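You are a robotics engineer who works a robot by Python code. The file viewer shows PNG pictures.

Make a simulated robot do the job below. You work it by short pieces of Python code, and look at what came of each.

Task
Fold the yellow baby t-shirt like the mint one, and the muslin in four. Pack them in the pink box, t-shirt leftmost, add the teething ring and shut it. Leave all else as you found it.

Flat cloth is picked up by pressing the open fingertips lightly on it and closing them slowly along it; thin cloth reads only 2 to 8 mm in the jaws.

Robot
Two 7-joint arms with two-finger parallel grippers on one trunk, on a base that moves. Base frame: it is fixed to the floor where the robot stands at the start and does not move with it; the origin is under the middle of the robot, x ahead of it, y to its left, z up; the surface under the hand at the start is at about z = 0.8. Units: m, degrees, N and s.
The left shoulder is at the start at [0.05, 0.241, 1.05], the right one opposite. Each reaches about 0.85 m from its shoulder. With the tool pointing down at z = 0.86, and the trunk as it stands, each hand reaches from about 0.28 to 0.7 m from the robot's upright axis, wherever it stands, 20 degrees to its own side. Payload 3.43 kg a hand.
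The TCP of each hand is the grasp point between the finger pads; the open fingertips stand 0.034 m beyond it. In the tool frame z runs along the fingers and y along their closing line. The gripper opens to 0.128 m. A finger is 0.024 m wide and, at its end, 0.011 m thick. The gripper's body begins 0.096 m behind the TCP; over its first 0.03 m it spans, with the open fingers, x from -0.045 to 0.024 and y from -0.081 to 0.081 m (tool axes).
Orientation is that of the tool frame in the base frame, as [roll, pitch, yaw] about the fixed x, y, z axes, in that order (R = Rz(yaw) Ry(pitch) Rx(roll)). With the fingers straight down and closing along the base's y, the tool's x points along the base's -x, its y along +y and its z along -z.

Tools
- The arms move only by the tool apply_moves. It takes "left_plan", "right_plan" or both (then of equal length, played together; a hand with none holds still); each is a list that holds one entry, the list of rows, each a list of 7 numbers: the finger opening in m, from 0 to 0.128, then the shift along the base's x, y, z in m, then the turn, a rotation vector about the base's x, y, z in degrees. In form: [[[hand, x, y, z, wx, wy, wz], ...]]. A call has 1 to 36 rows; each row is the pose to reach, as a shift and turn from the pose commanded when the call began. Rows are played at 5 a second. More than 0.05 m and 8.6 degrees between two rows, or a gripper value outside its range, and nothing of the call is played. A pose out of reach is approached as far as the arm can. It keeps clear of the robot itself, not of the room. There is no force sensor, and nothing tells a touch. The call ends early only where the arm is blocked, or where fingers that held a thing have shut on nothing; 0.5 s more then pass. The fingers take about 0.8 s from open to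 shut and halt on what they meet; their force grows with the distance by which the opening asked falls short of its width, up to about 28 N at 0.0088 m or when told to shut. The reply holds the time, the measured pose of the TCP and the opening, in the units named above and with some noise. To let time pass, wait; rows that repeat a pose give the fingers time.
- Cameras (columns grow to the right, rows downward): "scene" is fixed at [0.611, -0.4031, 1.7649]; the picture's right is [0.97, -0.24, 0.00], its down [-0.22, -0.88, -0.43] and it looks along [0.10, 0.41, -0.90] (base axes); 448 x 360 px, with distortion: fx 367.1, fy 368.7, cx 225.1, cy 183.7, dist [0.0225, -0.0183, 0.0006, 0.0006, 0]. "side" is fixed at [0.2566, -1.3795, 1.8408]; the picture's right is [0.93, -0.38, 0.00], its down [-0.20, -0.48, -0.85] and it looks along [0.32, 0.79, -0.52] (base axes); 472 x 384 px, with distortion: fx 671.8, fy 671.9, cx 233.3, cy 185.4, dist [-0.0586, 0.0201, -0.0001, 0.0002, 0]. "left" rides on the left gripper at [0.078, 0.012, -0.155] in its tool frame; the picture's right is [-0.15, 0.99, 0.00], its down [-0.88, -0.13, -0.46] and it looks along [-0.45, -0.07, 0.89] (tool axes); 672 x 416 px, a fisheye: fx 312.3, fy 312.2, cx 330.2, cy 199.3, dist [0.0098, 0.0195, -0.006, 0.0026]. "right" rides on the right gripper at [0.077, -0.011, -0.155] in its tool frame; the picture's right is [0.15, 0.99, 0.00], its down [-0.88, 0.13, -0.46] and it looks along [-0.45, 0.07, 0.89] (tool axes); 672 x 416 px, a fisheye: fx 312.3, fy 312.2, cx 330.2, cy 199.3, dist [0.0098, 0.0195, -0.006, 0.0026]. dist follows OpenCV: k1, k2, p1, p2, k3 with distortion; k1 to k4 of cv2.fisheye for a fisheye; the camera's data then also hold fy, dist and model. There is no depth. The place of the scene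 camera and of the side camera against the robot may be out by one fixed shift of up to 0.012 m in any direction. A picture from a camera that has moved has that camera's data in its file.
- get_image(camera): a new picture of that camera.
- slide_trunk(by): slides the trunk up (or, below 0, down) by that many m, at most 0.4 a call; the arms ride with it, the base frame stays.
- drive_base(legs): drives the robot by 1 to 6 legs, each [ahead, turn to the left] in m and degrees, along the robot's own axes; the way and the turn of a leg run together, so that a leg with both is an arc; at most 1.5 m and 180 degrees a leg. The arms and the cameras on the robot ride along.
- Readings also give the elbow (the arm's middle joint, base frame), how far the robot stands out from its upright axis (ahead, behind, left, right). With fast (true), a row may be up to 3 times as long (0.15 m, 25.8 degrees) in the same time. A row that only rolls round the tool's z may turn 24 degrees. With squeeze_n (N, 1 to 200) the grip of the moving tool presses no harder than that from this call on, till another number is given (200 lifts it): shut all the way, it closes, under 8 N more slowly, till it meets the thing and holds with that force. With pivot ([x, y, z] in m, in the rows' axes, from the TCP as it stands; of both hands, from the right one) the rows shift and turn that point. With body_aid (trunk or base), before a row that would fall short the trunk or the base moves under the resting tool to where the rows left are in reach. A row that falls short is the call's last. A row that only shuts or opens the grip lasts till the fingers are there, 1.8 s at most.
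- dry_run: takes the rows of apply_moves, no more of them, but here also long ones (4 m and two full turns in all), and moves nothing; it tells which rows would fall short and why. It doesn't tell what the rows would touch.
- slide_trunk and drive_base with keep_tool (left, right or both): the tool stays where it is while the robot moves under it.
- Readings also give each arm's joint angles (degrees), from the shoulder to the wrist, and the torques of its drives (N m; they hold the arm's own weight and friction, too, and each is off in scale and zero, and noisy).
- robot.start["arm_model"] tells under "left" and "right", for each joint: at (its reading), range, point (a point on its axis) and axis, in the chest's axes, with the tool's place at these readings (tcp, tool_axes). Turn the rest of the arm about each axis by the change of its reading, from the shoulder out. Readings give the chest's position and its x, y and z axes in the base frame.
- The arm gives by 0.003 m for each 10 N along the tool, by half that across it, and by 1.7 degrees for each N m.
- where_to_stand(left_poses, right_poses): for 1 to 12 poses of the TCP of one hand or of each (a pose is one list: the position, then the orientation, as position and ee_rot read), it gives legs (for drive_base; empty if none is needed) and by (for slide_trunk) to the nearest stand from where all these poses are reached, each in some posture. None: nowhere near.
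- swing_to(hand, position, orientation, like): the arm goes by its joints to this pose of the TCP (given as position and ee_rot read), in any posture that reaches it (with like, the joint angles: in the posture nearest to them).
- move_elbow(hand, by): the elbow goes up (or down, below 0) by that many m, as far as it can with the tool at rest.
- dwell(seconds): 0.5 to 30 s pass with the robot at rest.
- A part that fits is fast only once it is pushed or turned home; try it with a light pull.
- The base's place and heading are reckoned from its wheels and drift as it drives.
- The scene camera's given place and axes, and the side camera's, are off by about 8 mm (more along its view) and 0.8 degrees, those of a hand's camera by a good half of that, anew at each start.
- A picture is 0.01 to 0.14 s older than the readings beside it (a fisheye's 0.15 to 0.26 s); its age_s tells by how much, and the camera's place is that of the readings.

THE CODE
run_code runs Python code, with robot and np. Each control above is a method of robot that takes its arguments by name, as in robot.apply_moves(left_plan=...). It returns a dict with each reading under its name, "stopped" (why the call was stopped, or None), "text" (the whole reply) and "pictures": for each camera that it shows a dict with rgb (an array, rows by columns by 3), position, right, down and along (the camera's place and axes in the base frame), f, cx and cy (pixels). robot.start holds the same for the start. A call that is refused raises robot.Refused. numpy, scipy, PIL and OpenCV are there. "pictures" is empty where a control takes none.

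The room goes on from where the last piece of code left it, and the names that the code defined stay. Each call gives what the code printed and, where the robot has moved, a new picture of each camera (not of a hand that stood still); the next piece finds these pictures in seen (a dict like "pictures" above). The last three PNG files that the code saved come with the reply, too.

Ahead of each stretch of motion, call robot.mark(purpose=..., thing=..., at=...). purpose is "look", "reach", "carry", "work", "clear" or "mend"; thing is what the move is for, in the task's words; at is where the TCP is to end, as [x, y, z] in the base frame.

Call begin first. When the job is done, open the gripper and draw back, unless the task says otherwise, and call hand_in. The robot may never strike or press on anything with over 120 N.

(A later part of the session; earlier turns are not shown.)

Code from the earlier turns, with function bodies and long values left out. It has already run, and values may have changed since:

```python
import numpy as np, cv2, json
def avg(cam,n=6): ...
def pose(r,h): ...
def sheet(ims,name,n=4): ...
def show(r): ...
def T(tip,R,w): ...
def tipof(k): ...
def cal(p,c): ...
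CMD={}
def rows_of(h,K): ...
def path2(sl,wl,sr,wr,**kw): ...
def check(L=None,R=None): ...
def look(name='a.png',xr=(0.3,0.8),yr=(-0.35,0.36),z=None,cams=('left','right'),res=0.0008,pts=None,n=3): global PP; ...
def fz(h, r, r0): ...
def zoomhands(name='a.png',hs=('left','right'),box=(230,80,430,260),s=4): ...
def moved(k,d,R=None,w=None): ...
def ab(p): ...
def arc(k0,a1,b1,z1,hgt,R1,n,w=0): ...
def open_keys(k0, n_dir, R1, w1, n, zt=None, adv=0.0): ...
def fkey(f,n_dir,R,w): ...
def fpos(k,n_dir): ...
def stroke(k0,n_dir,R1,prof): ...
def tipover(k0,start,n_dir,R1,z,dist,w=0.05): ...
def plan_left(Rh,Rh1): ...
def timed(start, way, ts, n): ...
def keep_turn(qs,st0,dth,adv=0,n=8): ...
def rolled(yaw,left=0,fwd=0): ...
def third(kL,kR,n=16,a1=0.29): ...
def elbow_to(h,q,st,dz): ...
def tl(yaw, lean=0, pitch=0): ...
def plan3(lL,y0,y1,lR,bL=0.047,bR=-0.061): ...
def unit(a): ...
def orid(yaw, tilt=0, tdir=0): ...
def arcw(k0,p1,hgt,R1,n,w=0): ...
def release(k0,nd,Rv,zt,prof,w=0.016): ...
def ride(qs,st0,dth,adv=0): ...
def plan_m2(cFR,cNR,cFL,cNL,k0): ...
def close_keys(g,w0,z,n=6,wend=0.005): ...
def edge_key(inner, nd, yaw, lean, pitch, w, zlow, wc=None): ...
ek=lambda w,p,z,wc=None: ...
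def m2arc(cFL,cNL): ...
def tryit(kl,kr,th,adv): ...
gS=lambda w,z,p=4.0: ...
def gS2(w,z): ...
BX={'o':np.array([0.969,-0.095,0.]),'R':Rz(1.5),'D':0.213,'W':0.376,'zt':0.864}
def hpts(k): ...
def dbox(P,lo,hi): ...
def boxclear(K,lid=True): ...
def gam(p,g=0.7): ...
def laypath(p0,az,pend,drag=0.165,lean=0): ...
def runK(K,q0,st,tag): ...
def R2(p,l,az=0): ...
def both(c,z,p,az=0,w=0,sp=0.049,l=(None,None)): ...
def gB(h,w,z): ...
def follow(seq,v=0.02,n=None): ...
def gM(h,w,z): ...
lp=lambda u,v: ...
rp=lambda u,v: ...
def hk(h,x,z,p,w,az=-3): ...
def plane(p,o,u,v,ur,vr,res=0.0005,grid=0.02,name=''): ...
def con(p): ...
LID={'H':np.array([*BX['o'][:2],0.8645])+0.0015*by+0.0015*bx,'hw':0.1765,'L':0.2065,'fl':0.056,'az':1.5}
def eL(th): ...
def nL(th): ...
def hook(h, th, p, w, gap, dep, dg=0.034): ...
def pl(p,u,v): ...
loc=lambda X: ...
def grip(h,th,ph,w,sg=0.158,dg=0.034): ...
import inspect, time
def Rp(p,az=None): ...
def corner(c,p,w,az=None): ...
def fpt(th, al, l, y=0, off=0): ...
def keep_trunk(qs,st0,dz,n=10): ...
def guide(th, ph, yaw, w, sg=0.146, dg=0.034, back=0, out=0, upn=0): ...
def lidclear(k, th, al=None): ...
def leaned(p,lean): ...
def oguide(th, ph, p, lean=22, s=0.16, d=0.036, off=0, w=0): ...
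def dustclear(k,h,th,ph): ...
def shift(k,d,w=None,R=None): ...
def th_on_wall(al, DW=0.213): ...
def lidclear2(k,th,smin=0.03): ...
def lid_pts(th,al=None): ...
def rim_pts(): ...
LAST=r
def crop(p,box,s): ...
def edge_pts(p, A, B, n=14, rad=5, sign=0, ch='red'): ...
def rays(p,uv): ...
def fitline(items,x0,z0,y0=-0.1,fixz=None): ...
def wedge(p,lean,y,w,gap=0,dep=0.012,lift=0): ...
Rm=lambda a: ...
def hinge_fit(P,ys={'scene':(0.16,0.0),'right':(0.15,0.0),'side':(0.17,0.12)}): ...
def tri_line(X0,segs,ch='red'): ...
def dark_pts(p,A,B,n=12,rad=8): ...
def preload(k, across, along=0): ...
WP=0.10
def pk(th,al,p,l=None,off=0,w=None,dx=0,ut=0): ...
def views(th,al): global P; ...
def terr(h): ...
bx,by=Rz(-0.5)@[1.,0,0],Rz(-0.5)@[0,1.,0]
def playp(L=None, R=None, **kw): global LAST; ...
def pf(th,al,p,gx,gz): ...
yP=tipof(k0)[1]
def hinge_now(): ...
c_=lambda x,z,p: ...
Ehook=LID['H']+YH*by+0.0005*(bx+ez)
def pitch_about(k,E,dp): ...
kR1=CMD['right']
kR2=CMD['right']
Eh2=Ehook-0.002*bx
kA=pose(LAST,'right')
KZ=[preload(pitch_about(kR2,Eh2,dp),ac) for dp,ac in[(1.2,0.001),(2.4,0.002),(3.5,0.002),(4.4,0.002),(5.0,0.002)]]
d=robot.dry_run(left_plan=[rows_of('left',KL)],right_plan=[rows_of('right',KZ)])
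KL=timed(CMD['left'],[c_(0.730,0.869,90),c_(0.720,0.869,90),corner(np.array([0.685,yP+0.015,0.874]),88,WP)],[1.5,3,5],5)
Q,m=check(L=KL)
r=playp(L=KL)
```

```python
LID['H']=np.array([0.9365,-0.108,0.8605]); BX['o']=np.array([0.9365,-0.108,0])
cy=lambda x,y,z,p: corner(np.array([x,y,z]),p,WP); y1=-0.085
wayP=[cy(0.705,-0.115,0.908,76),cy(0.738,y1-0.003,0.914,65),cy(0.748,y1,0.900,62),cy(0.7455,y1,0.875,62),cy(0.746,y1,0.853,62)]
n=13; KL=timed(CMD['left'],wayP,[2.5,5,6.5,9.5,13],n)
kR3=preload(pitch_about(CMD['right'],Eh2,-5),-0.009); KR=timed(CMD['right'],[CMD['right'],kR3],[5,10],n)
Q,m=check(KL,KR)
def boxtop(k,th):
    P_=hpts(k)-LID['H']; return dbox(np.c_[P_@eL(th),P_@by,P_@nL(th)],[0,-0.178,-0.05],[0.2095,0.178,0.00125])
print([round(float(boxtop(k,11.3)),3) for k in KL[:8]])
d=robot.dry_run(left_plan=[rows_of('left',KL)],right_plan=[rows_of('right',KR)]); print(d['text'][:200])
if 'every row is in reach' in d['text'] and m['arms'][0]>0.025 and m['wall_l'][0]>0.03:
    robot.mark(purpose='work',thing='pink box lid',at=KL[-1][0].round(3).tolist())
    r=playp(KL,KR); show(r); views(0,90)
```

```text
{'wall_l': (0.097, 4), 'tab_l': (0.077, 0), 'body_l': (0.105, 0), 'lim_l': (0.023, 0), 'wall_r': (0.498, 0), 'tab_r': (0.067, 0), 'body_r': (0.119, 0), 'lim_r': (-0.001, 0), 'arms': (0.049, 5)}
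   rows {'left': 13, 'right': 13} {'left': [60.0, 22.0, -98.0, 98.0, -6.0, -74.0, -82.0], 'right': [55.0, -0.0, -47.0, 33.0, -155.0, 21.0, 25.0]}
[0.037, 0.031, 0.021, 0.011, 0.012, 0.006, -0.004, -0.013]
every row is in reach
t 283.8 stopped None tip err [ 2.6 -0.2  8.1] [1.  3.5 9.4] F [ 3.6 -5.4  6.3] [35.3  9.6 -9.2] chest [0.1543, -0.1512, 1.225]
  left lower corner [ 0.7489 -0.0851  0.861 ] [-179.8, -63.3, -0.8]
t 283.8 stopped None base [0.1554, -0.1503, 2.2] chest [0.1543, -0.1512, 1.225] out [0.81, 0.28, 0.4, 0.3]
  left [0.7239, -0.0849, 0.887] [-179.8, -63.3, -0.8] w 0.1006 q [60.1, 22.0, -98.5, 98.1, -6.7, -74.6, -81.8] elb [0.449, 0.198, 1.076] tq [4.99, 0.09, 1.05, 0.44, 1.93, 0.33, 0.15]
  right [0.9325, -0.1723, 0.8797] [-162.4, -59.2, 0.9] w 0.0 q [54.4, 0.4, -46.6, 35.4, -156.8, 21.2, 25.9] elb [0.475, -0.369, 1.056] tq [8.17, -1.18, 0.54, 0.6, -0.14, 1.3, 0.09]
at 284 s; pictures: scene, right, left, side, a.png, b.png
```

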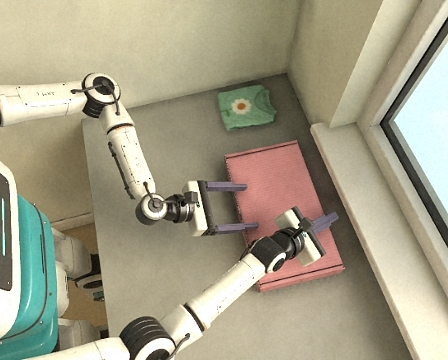

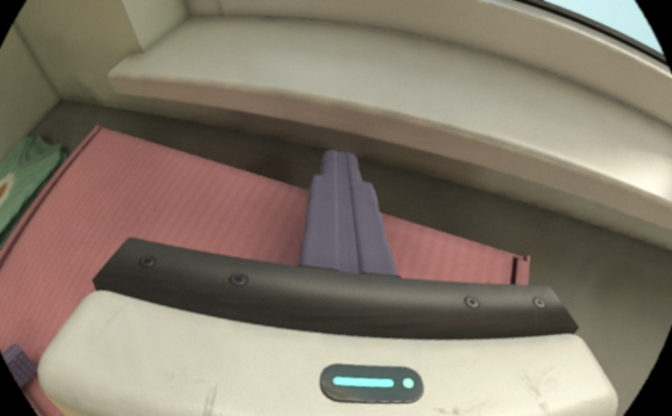

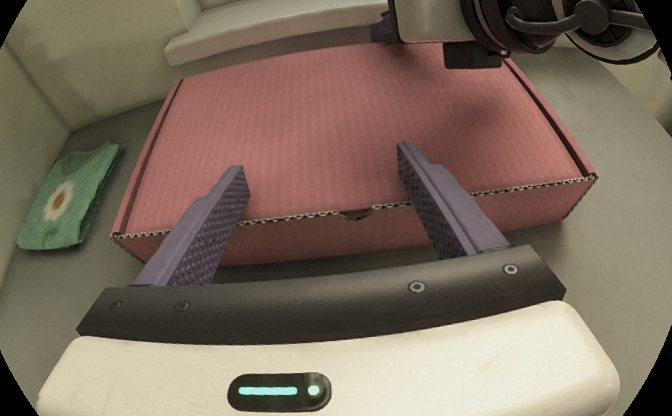

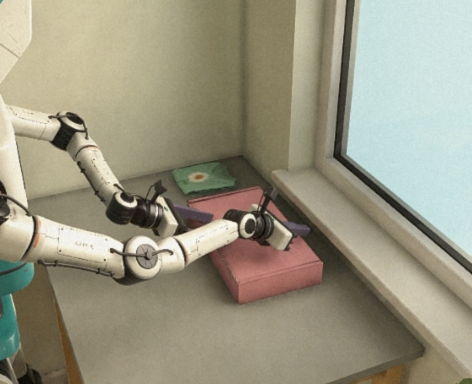

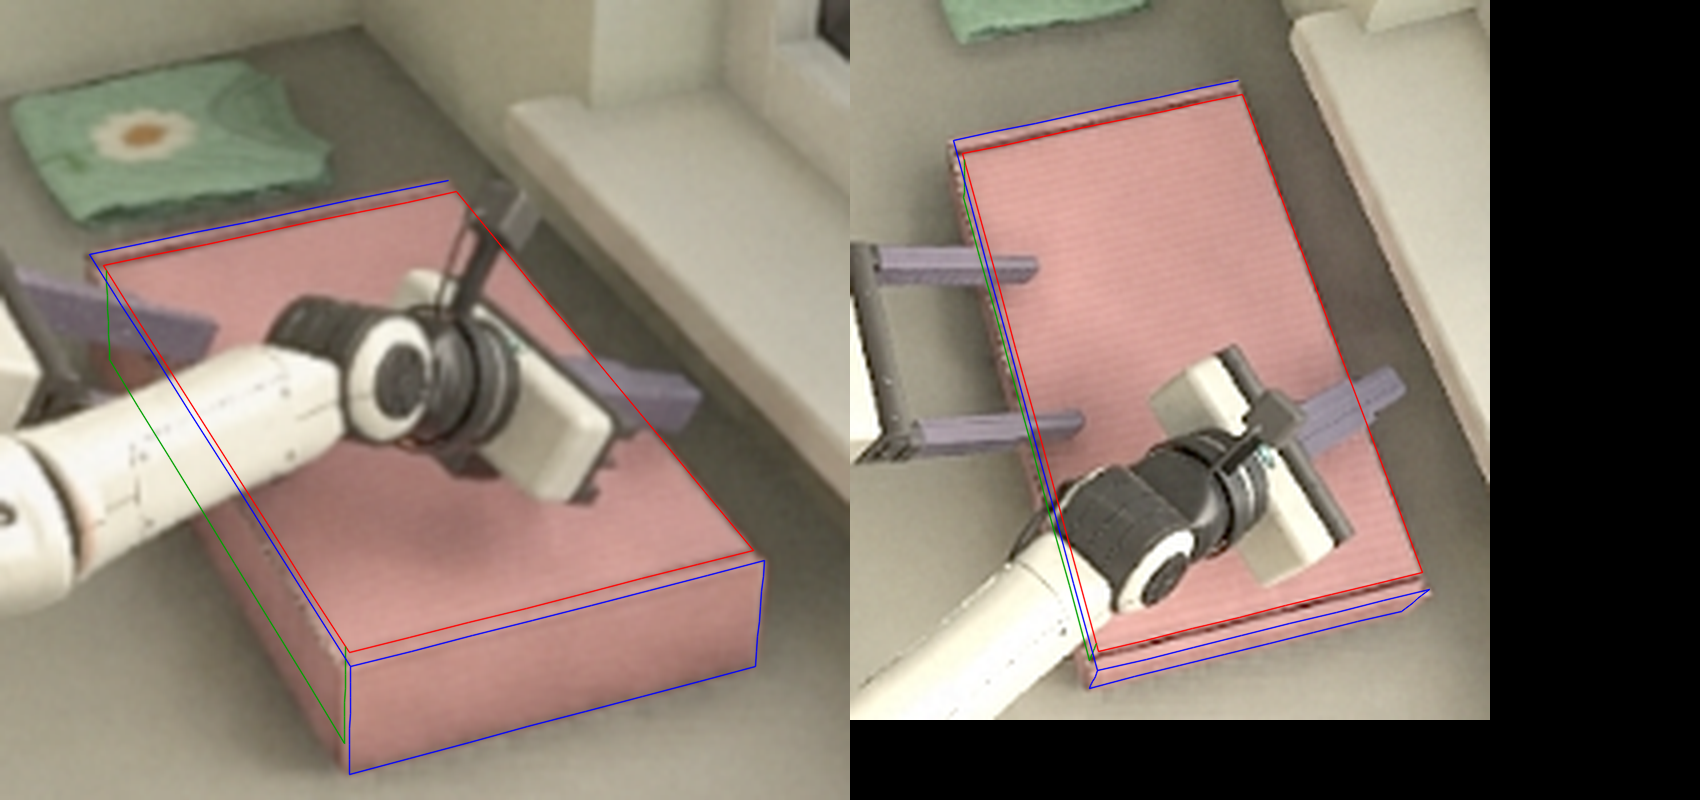

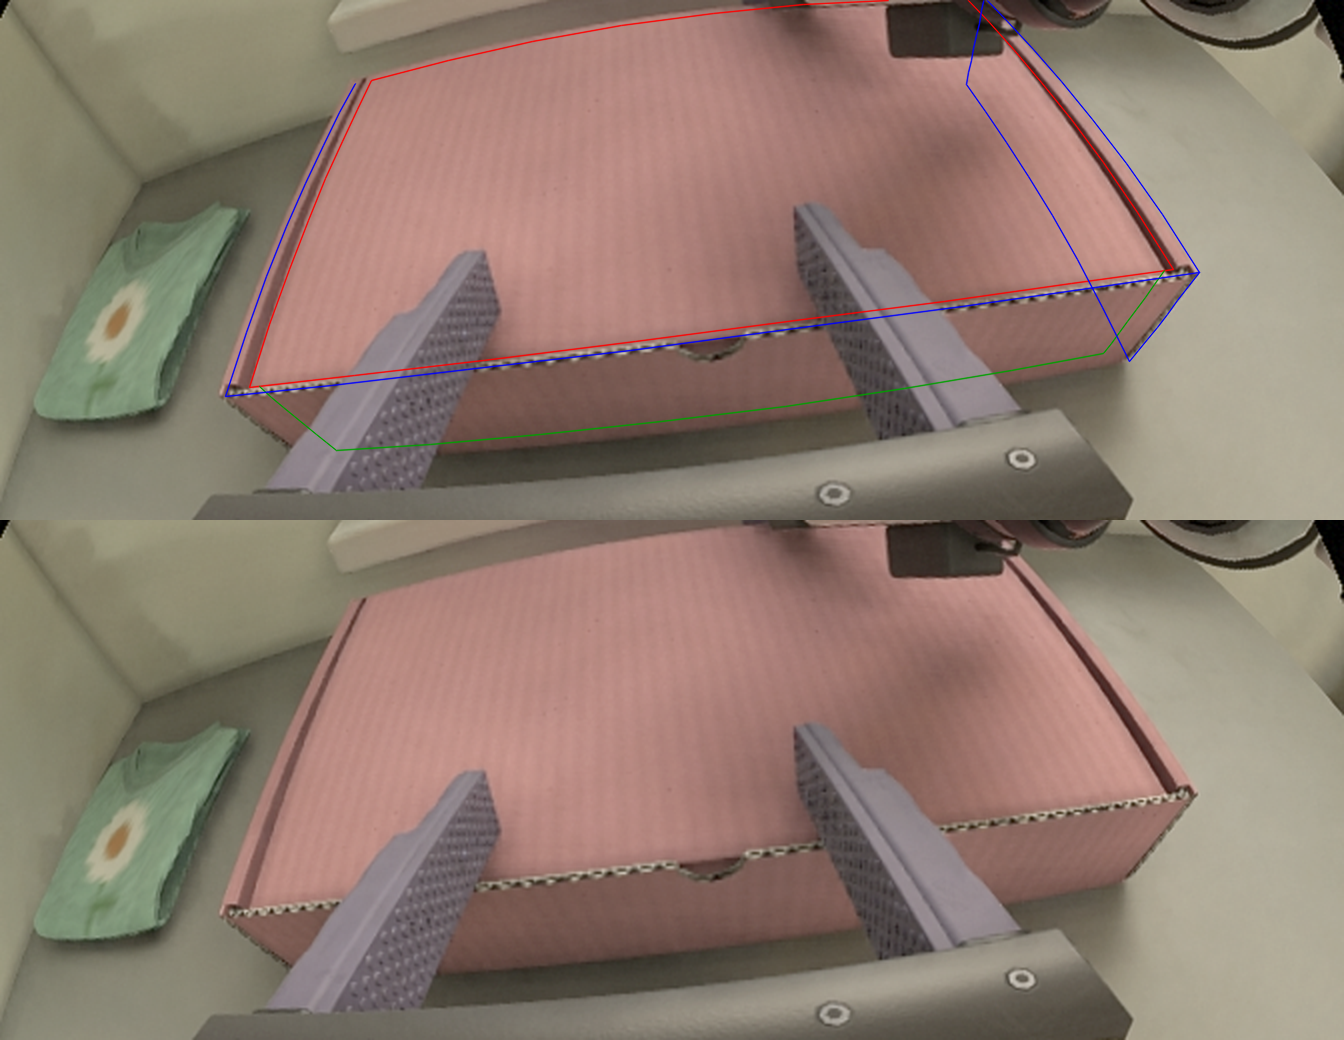

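```python
kL0,kR0_=CMD['left'],CMD['right']
wayL=[cy(0.746,y1,0.880,62),cy(0.722,y1+0.012,0.925,60),cy(0.665,y1+0.035,0.965,55)]
wayR=[T(tipof(kR0_)+[-0.004,0,0.028],leaned(55,18),0.0),T(np.array([0.905,-0.19,0.935]),leaned(48,15),0.025),T(np.array([0.79,-0.29,0.975]),leaned(38,10),0.07),T(np.array([0.69,-0.37,0.985]),leaned(30,5),0.08)]
n=14; KL=timed(kL0,wayL,[3,7,13],n); KR=timed(kR0_,wayR,[3,6,10,14],n); Q,m=check(KL,KR)
print(Q['right'][:,4].round(0),[round(float(boxtop(k,0)),3) for k in KR],[round(float(boxtop(k,0)),3) for k in KL])
d=robot.dry_run(left_plan=[rows_of('left',KL)],right_plan=[rows_of('right',KR)]); print(d['text'][:200])
if 'every row is in reach' in d['text'] and m['arms'][0]>0.025 and m['wall_l'][0]>0.03:
    robot.mark(purpose='clear',thing='pink box',at=KR[-1][0].round(3).tolist())
    r=playp(KL,KR,squeeze_n=200); show(r)
    P={c:cal(avg(c,4),c) for c in ['scene','side','left','right']}
    sheet([crop(P['side'],(160,150,340,320),5),crop(P['scene'],(195,75,365,305),4)],'a.png',2)
    sheet([crop(P['left'],(0,0,672,330),2),crop(P['right'],(0,0,672,330),2)],'b.png',1)
```

```text
{'wall_l': (0.05, 12), 'tab_l': (0.097, 0), 'body_l': (0.134, 12), 'lim_l': (0.017, 12), 'wall_r': (0.497, 2), 'tab_r': (0.09, 0), 'body_r': (0.127, 0), 'lim_r': (0.008, 4), 'arms': (0.076, 0)}
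   rows {'left': 14, 'right': 14} {'left': [69.0, 33.0, -90.0, 127.0, 14.0, -92.0, -90.0], 'right': [41.0, 42.0, -30.0, 119.0, -134.0, 100.0, 45.0]}
[-155. -155. -155. -156. -156. -155. -154. -151. -148. -145. -143. -140.
 -137. -134.] [-0.003, 0.005, 0.015, 0.025, 0.044, 0.06, 0.073, 0.084, 0.095, 0.109, 0.114, 0.118, 0.124, 0.135] [-0.0, 0.009, 0.018, 0.029, 0.041, 0.053, 0.063, 0.073, 0.082, 0.092, 0.102, 0.111, 0.121, 0.121]
every row is in reach
t 287.7 stopped None tip err [0.5 0.4 0. ] [-0.3  0.9  0.4] F [ 4.2 -8.5 -6. ] [ 8.7  8.1 -1.8] chest [0.1565, -0.1511, 1.2245]
  left lower corner [ 0.6655 -0.0496  0.965 ] [180.0, -55.1, -0.6]
t 287.7 stopped None base [0.1554, -0.1503, 2.2] chest [0.1565, -0.1511, 1.2245] out [0.54, 0.28, 0.45, 0.52]
  left [0.6445, -0.0494, 0.9943] [180.0, -55.1, -0.6] w 0.1006 q [69.7, 33.1, -90.7, 127.9, 14.2, -92.3, -89.7] elb [0.446, 0.253, 1.13] tq [11.66, 0.56, 5.04, 1.62, -0.72, -0.07, 0.03]
  right [0.6727, -0.372, 1.0147] [-175.0, -30.0, -0.3] w 0.0801 q [41.4, 42.8, -30.2, 119.9, -133.5, 99.8, 45.0] elb [0.39, -0.587, 1.06] tq [9.98, 3.49, 5.43, 1.59, -0.56, -0.44, 0.06]
at 288 s; pictures: scene, right, left, side, a.png, b.png
```

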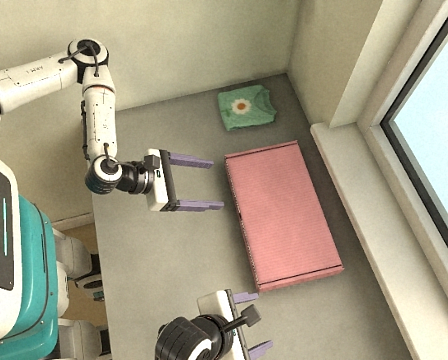

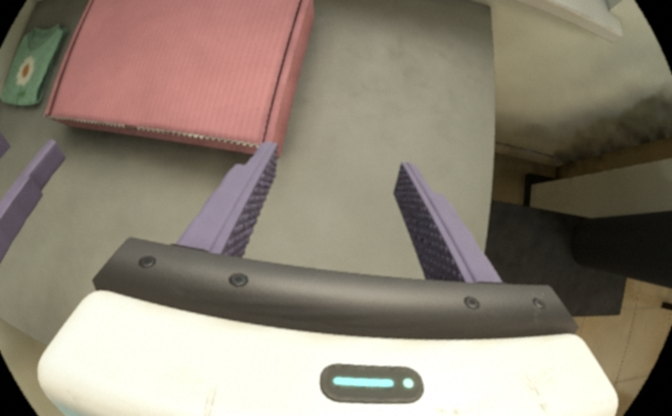

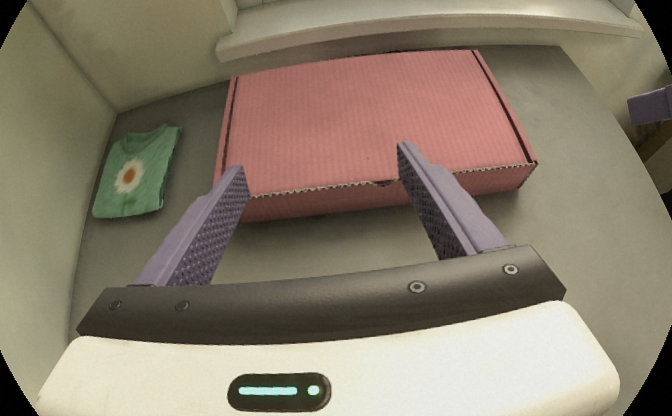

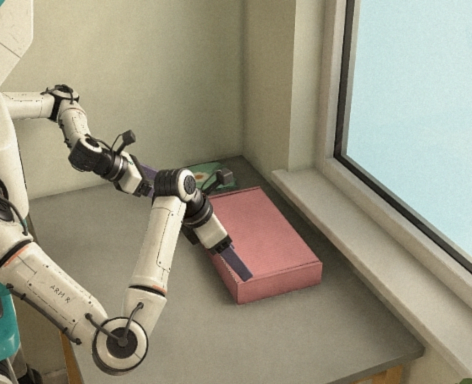

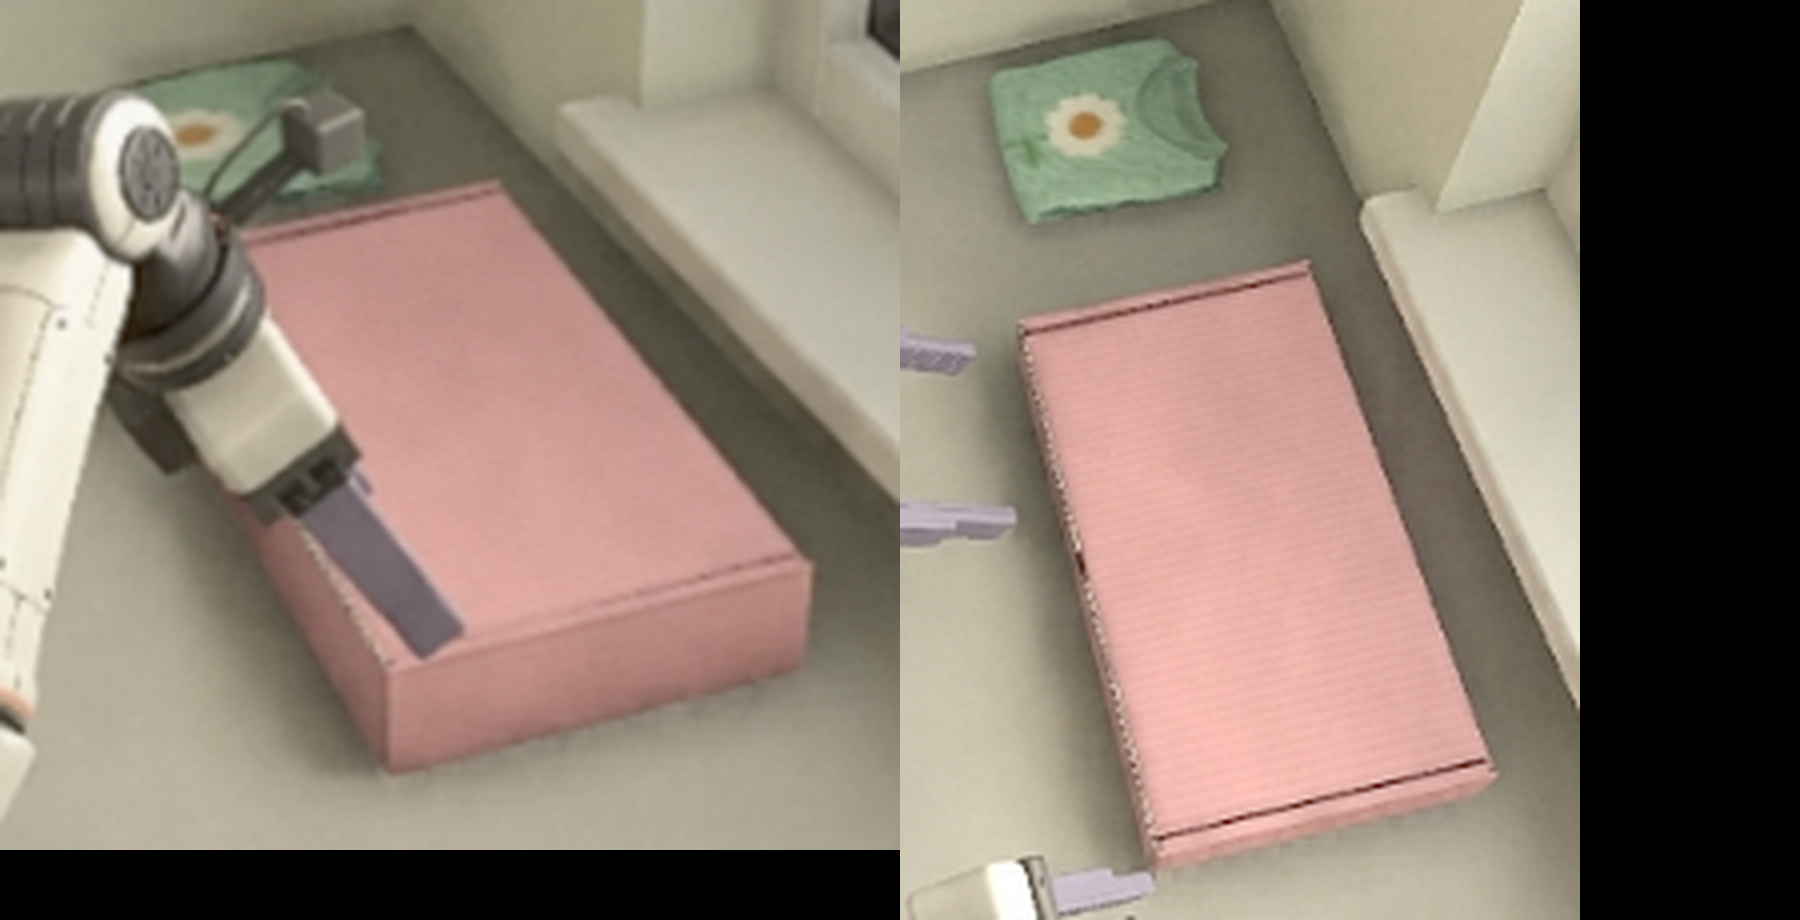

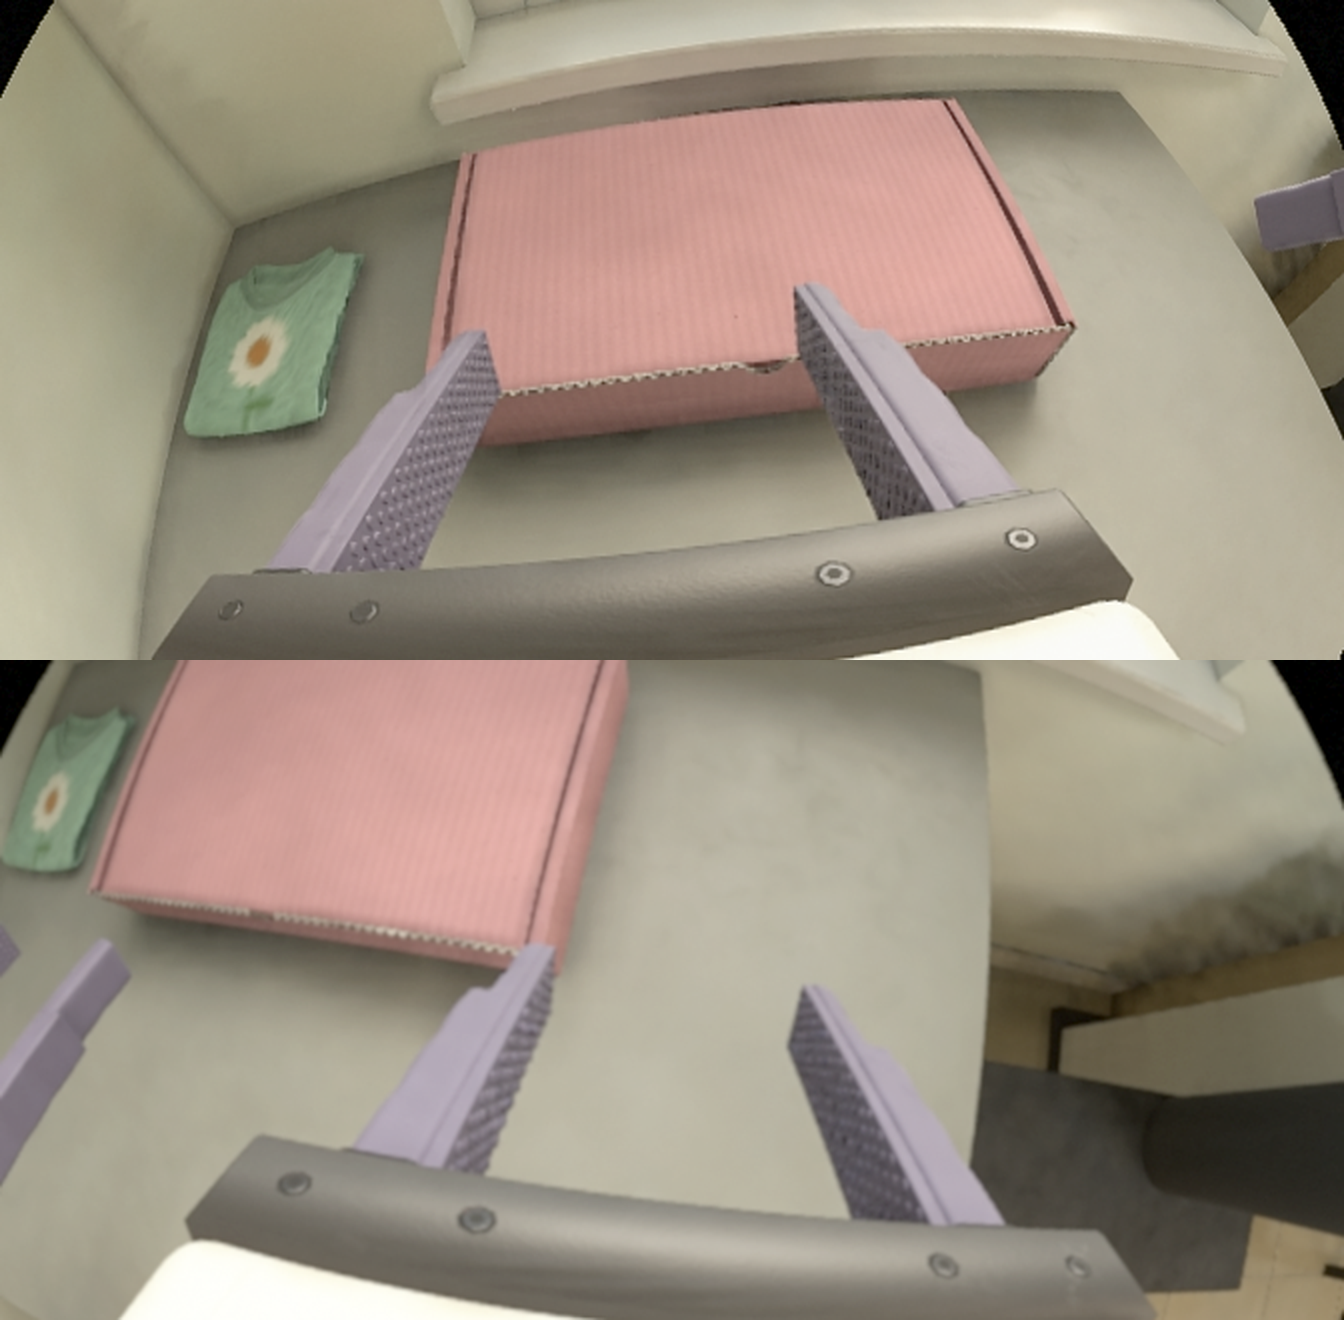

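```python
time.sleep(2.5)
S0={c:cal(robot.start['pictures'][c],c) for c in('scene','side')}
P2={c:cal(avg(c,4),c) for c in('scene','side','left')}
print('lid change since release (mean abs grey, left cam):',np.abs(P2['left']['rgb'][60:190,250:390].astype(float)-P['left']['rgb'][60:190,250:390]).mean().round(2))
ims=[plane(gam(p),[0,0,0.862],[0,1,0],[1,0,0],(0.40,-0.34),(1.02,0.66),0.0007,0.02) for p in(S0['scene'],P2['scene'])]
sheet(ims,'a.png',1)
sheet([crop(S0['side'],(0,0,472,384),2),crop(P2['side'],(0,0,472,384),2)],'b.png',2)
sheet([crop(S0['scene'],(0,0,448,360),2),crop(P2['scene'],(0,0,448,360),2)],'c.png',2)
```

```text
lid change since release (mean abs grey, left cam): 4.1
at 288 s; pictures: a.png, b.png, c.png
```

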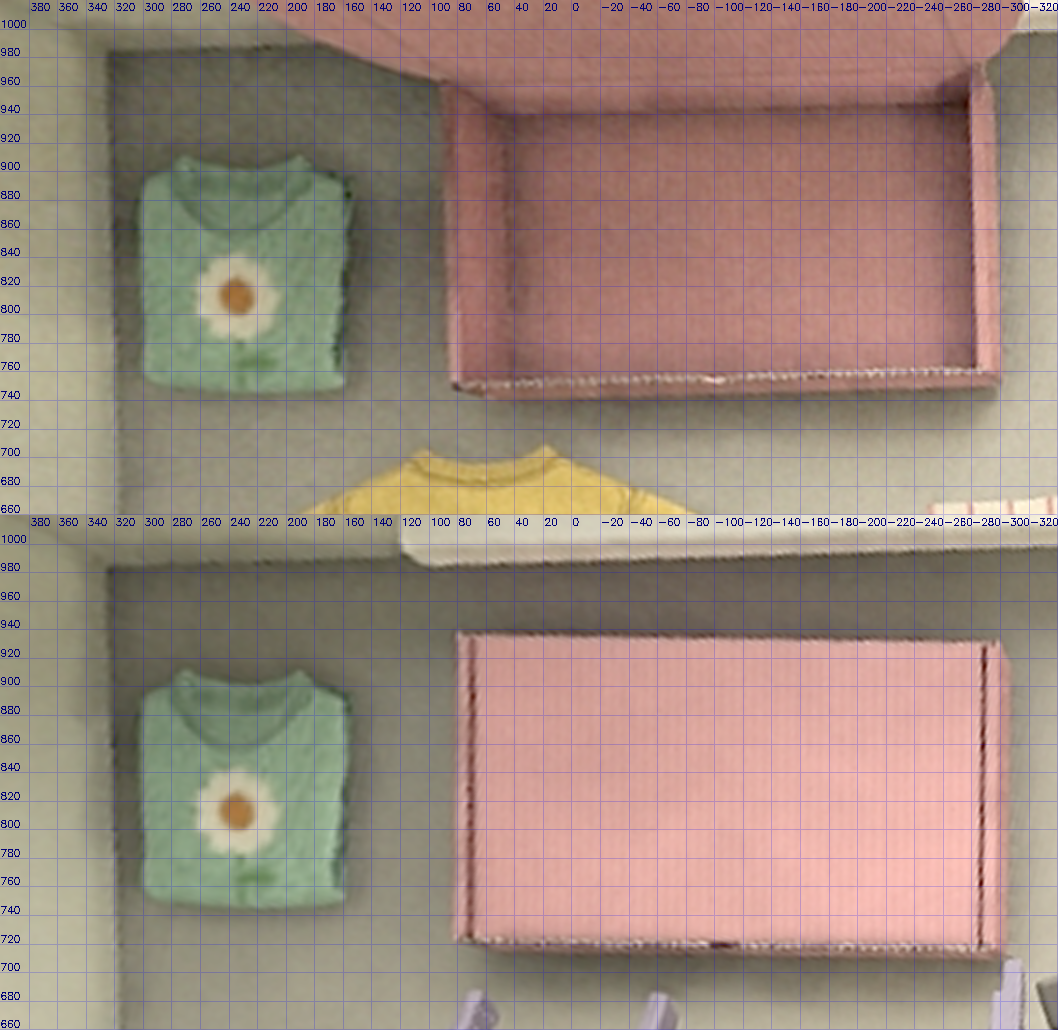

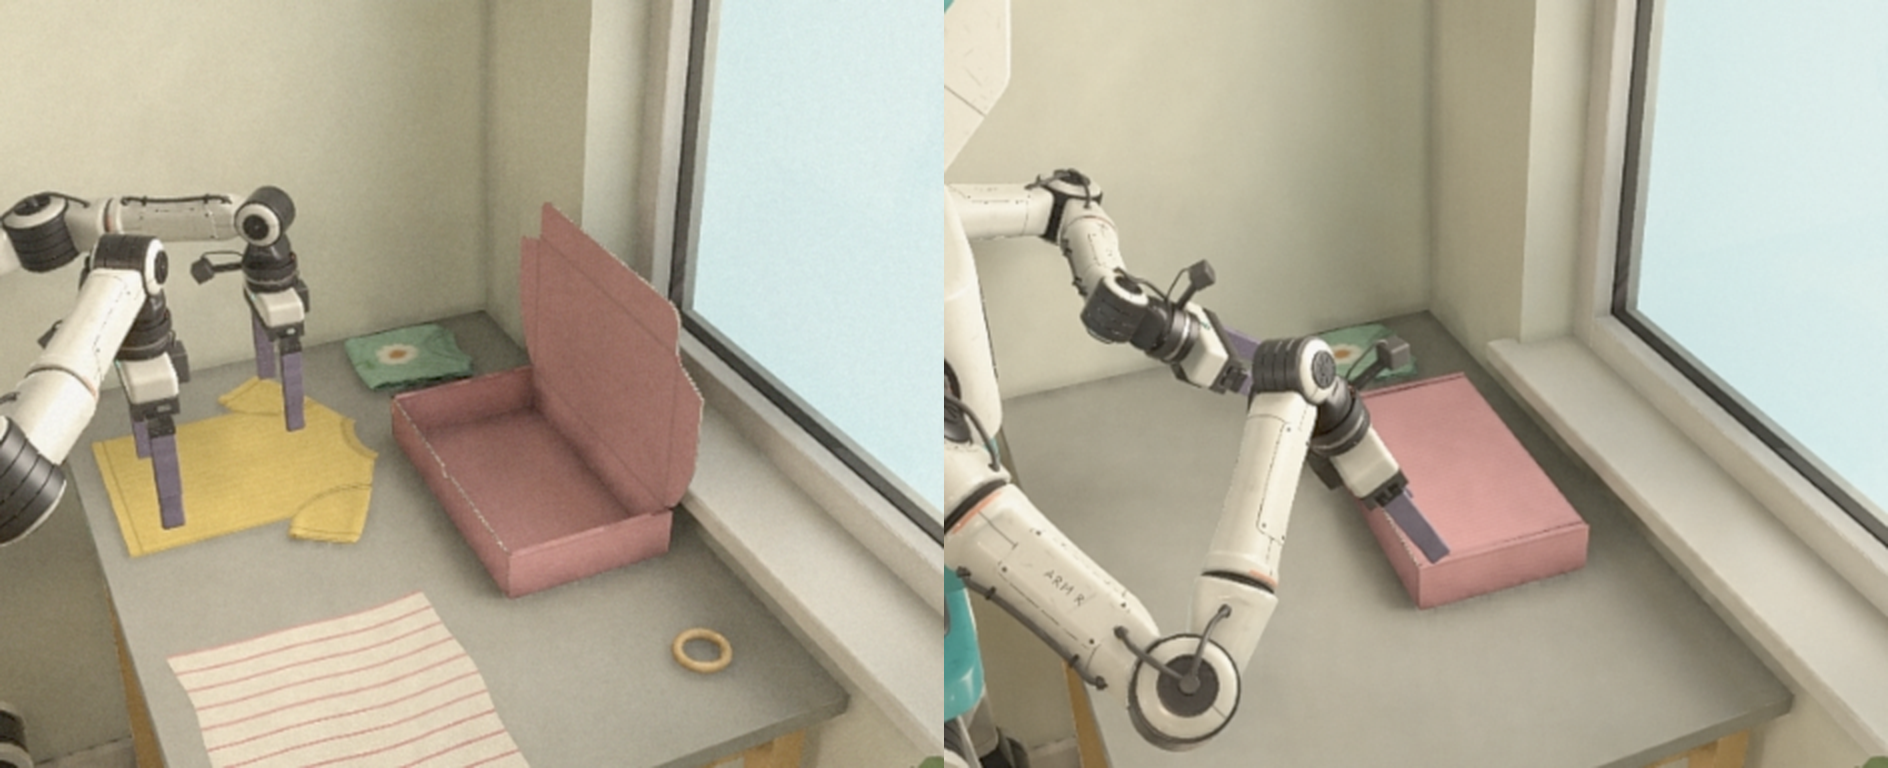

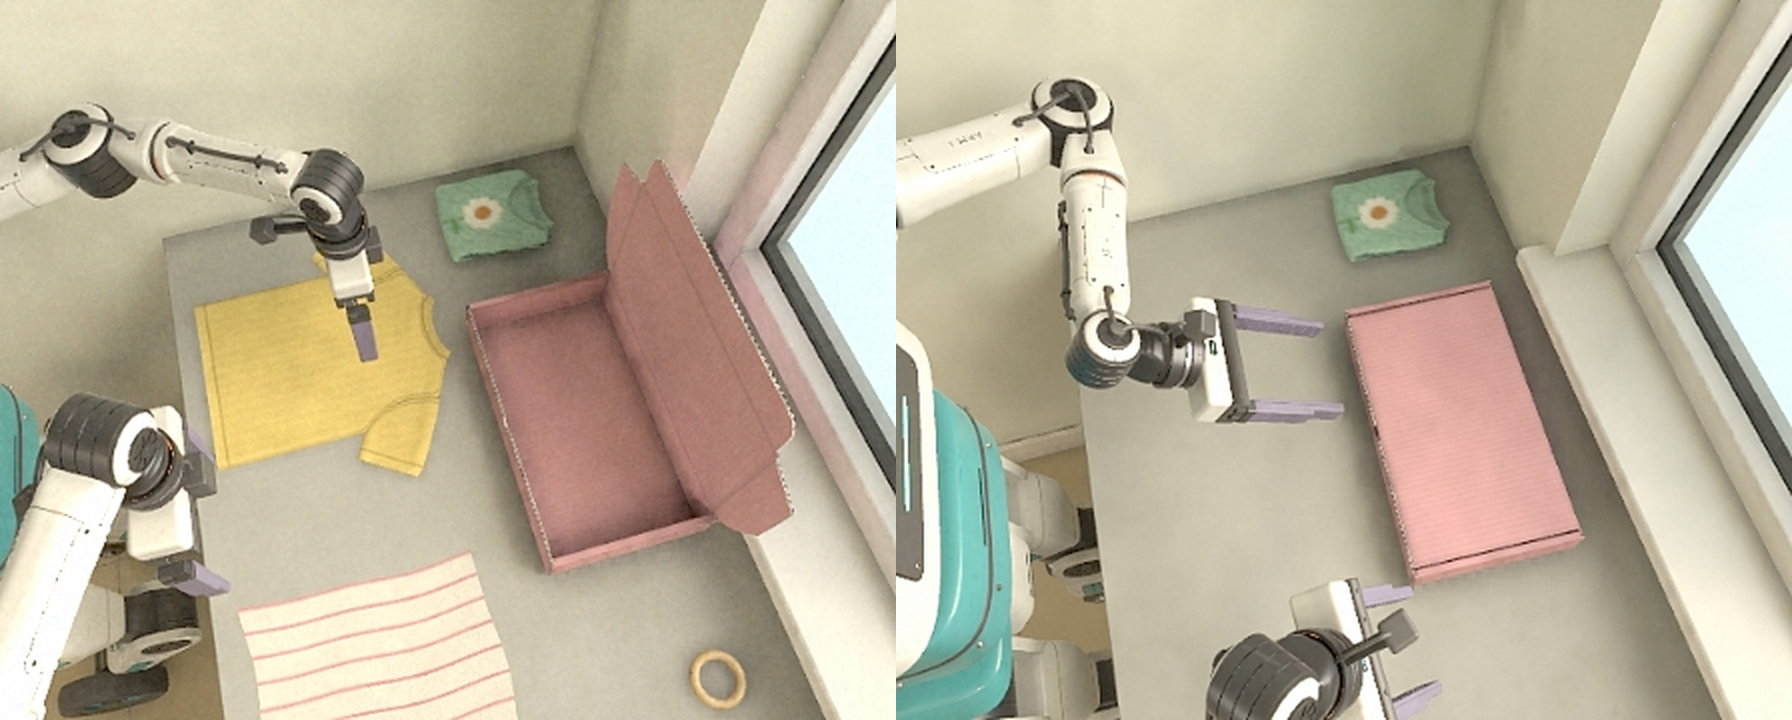

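Request:
hand_in()

```text
Handed in.
```

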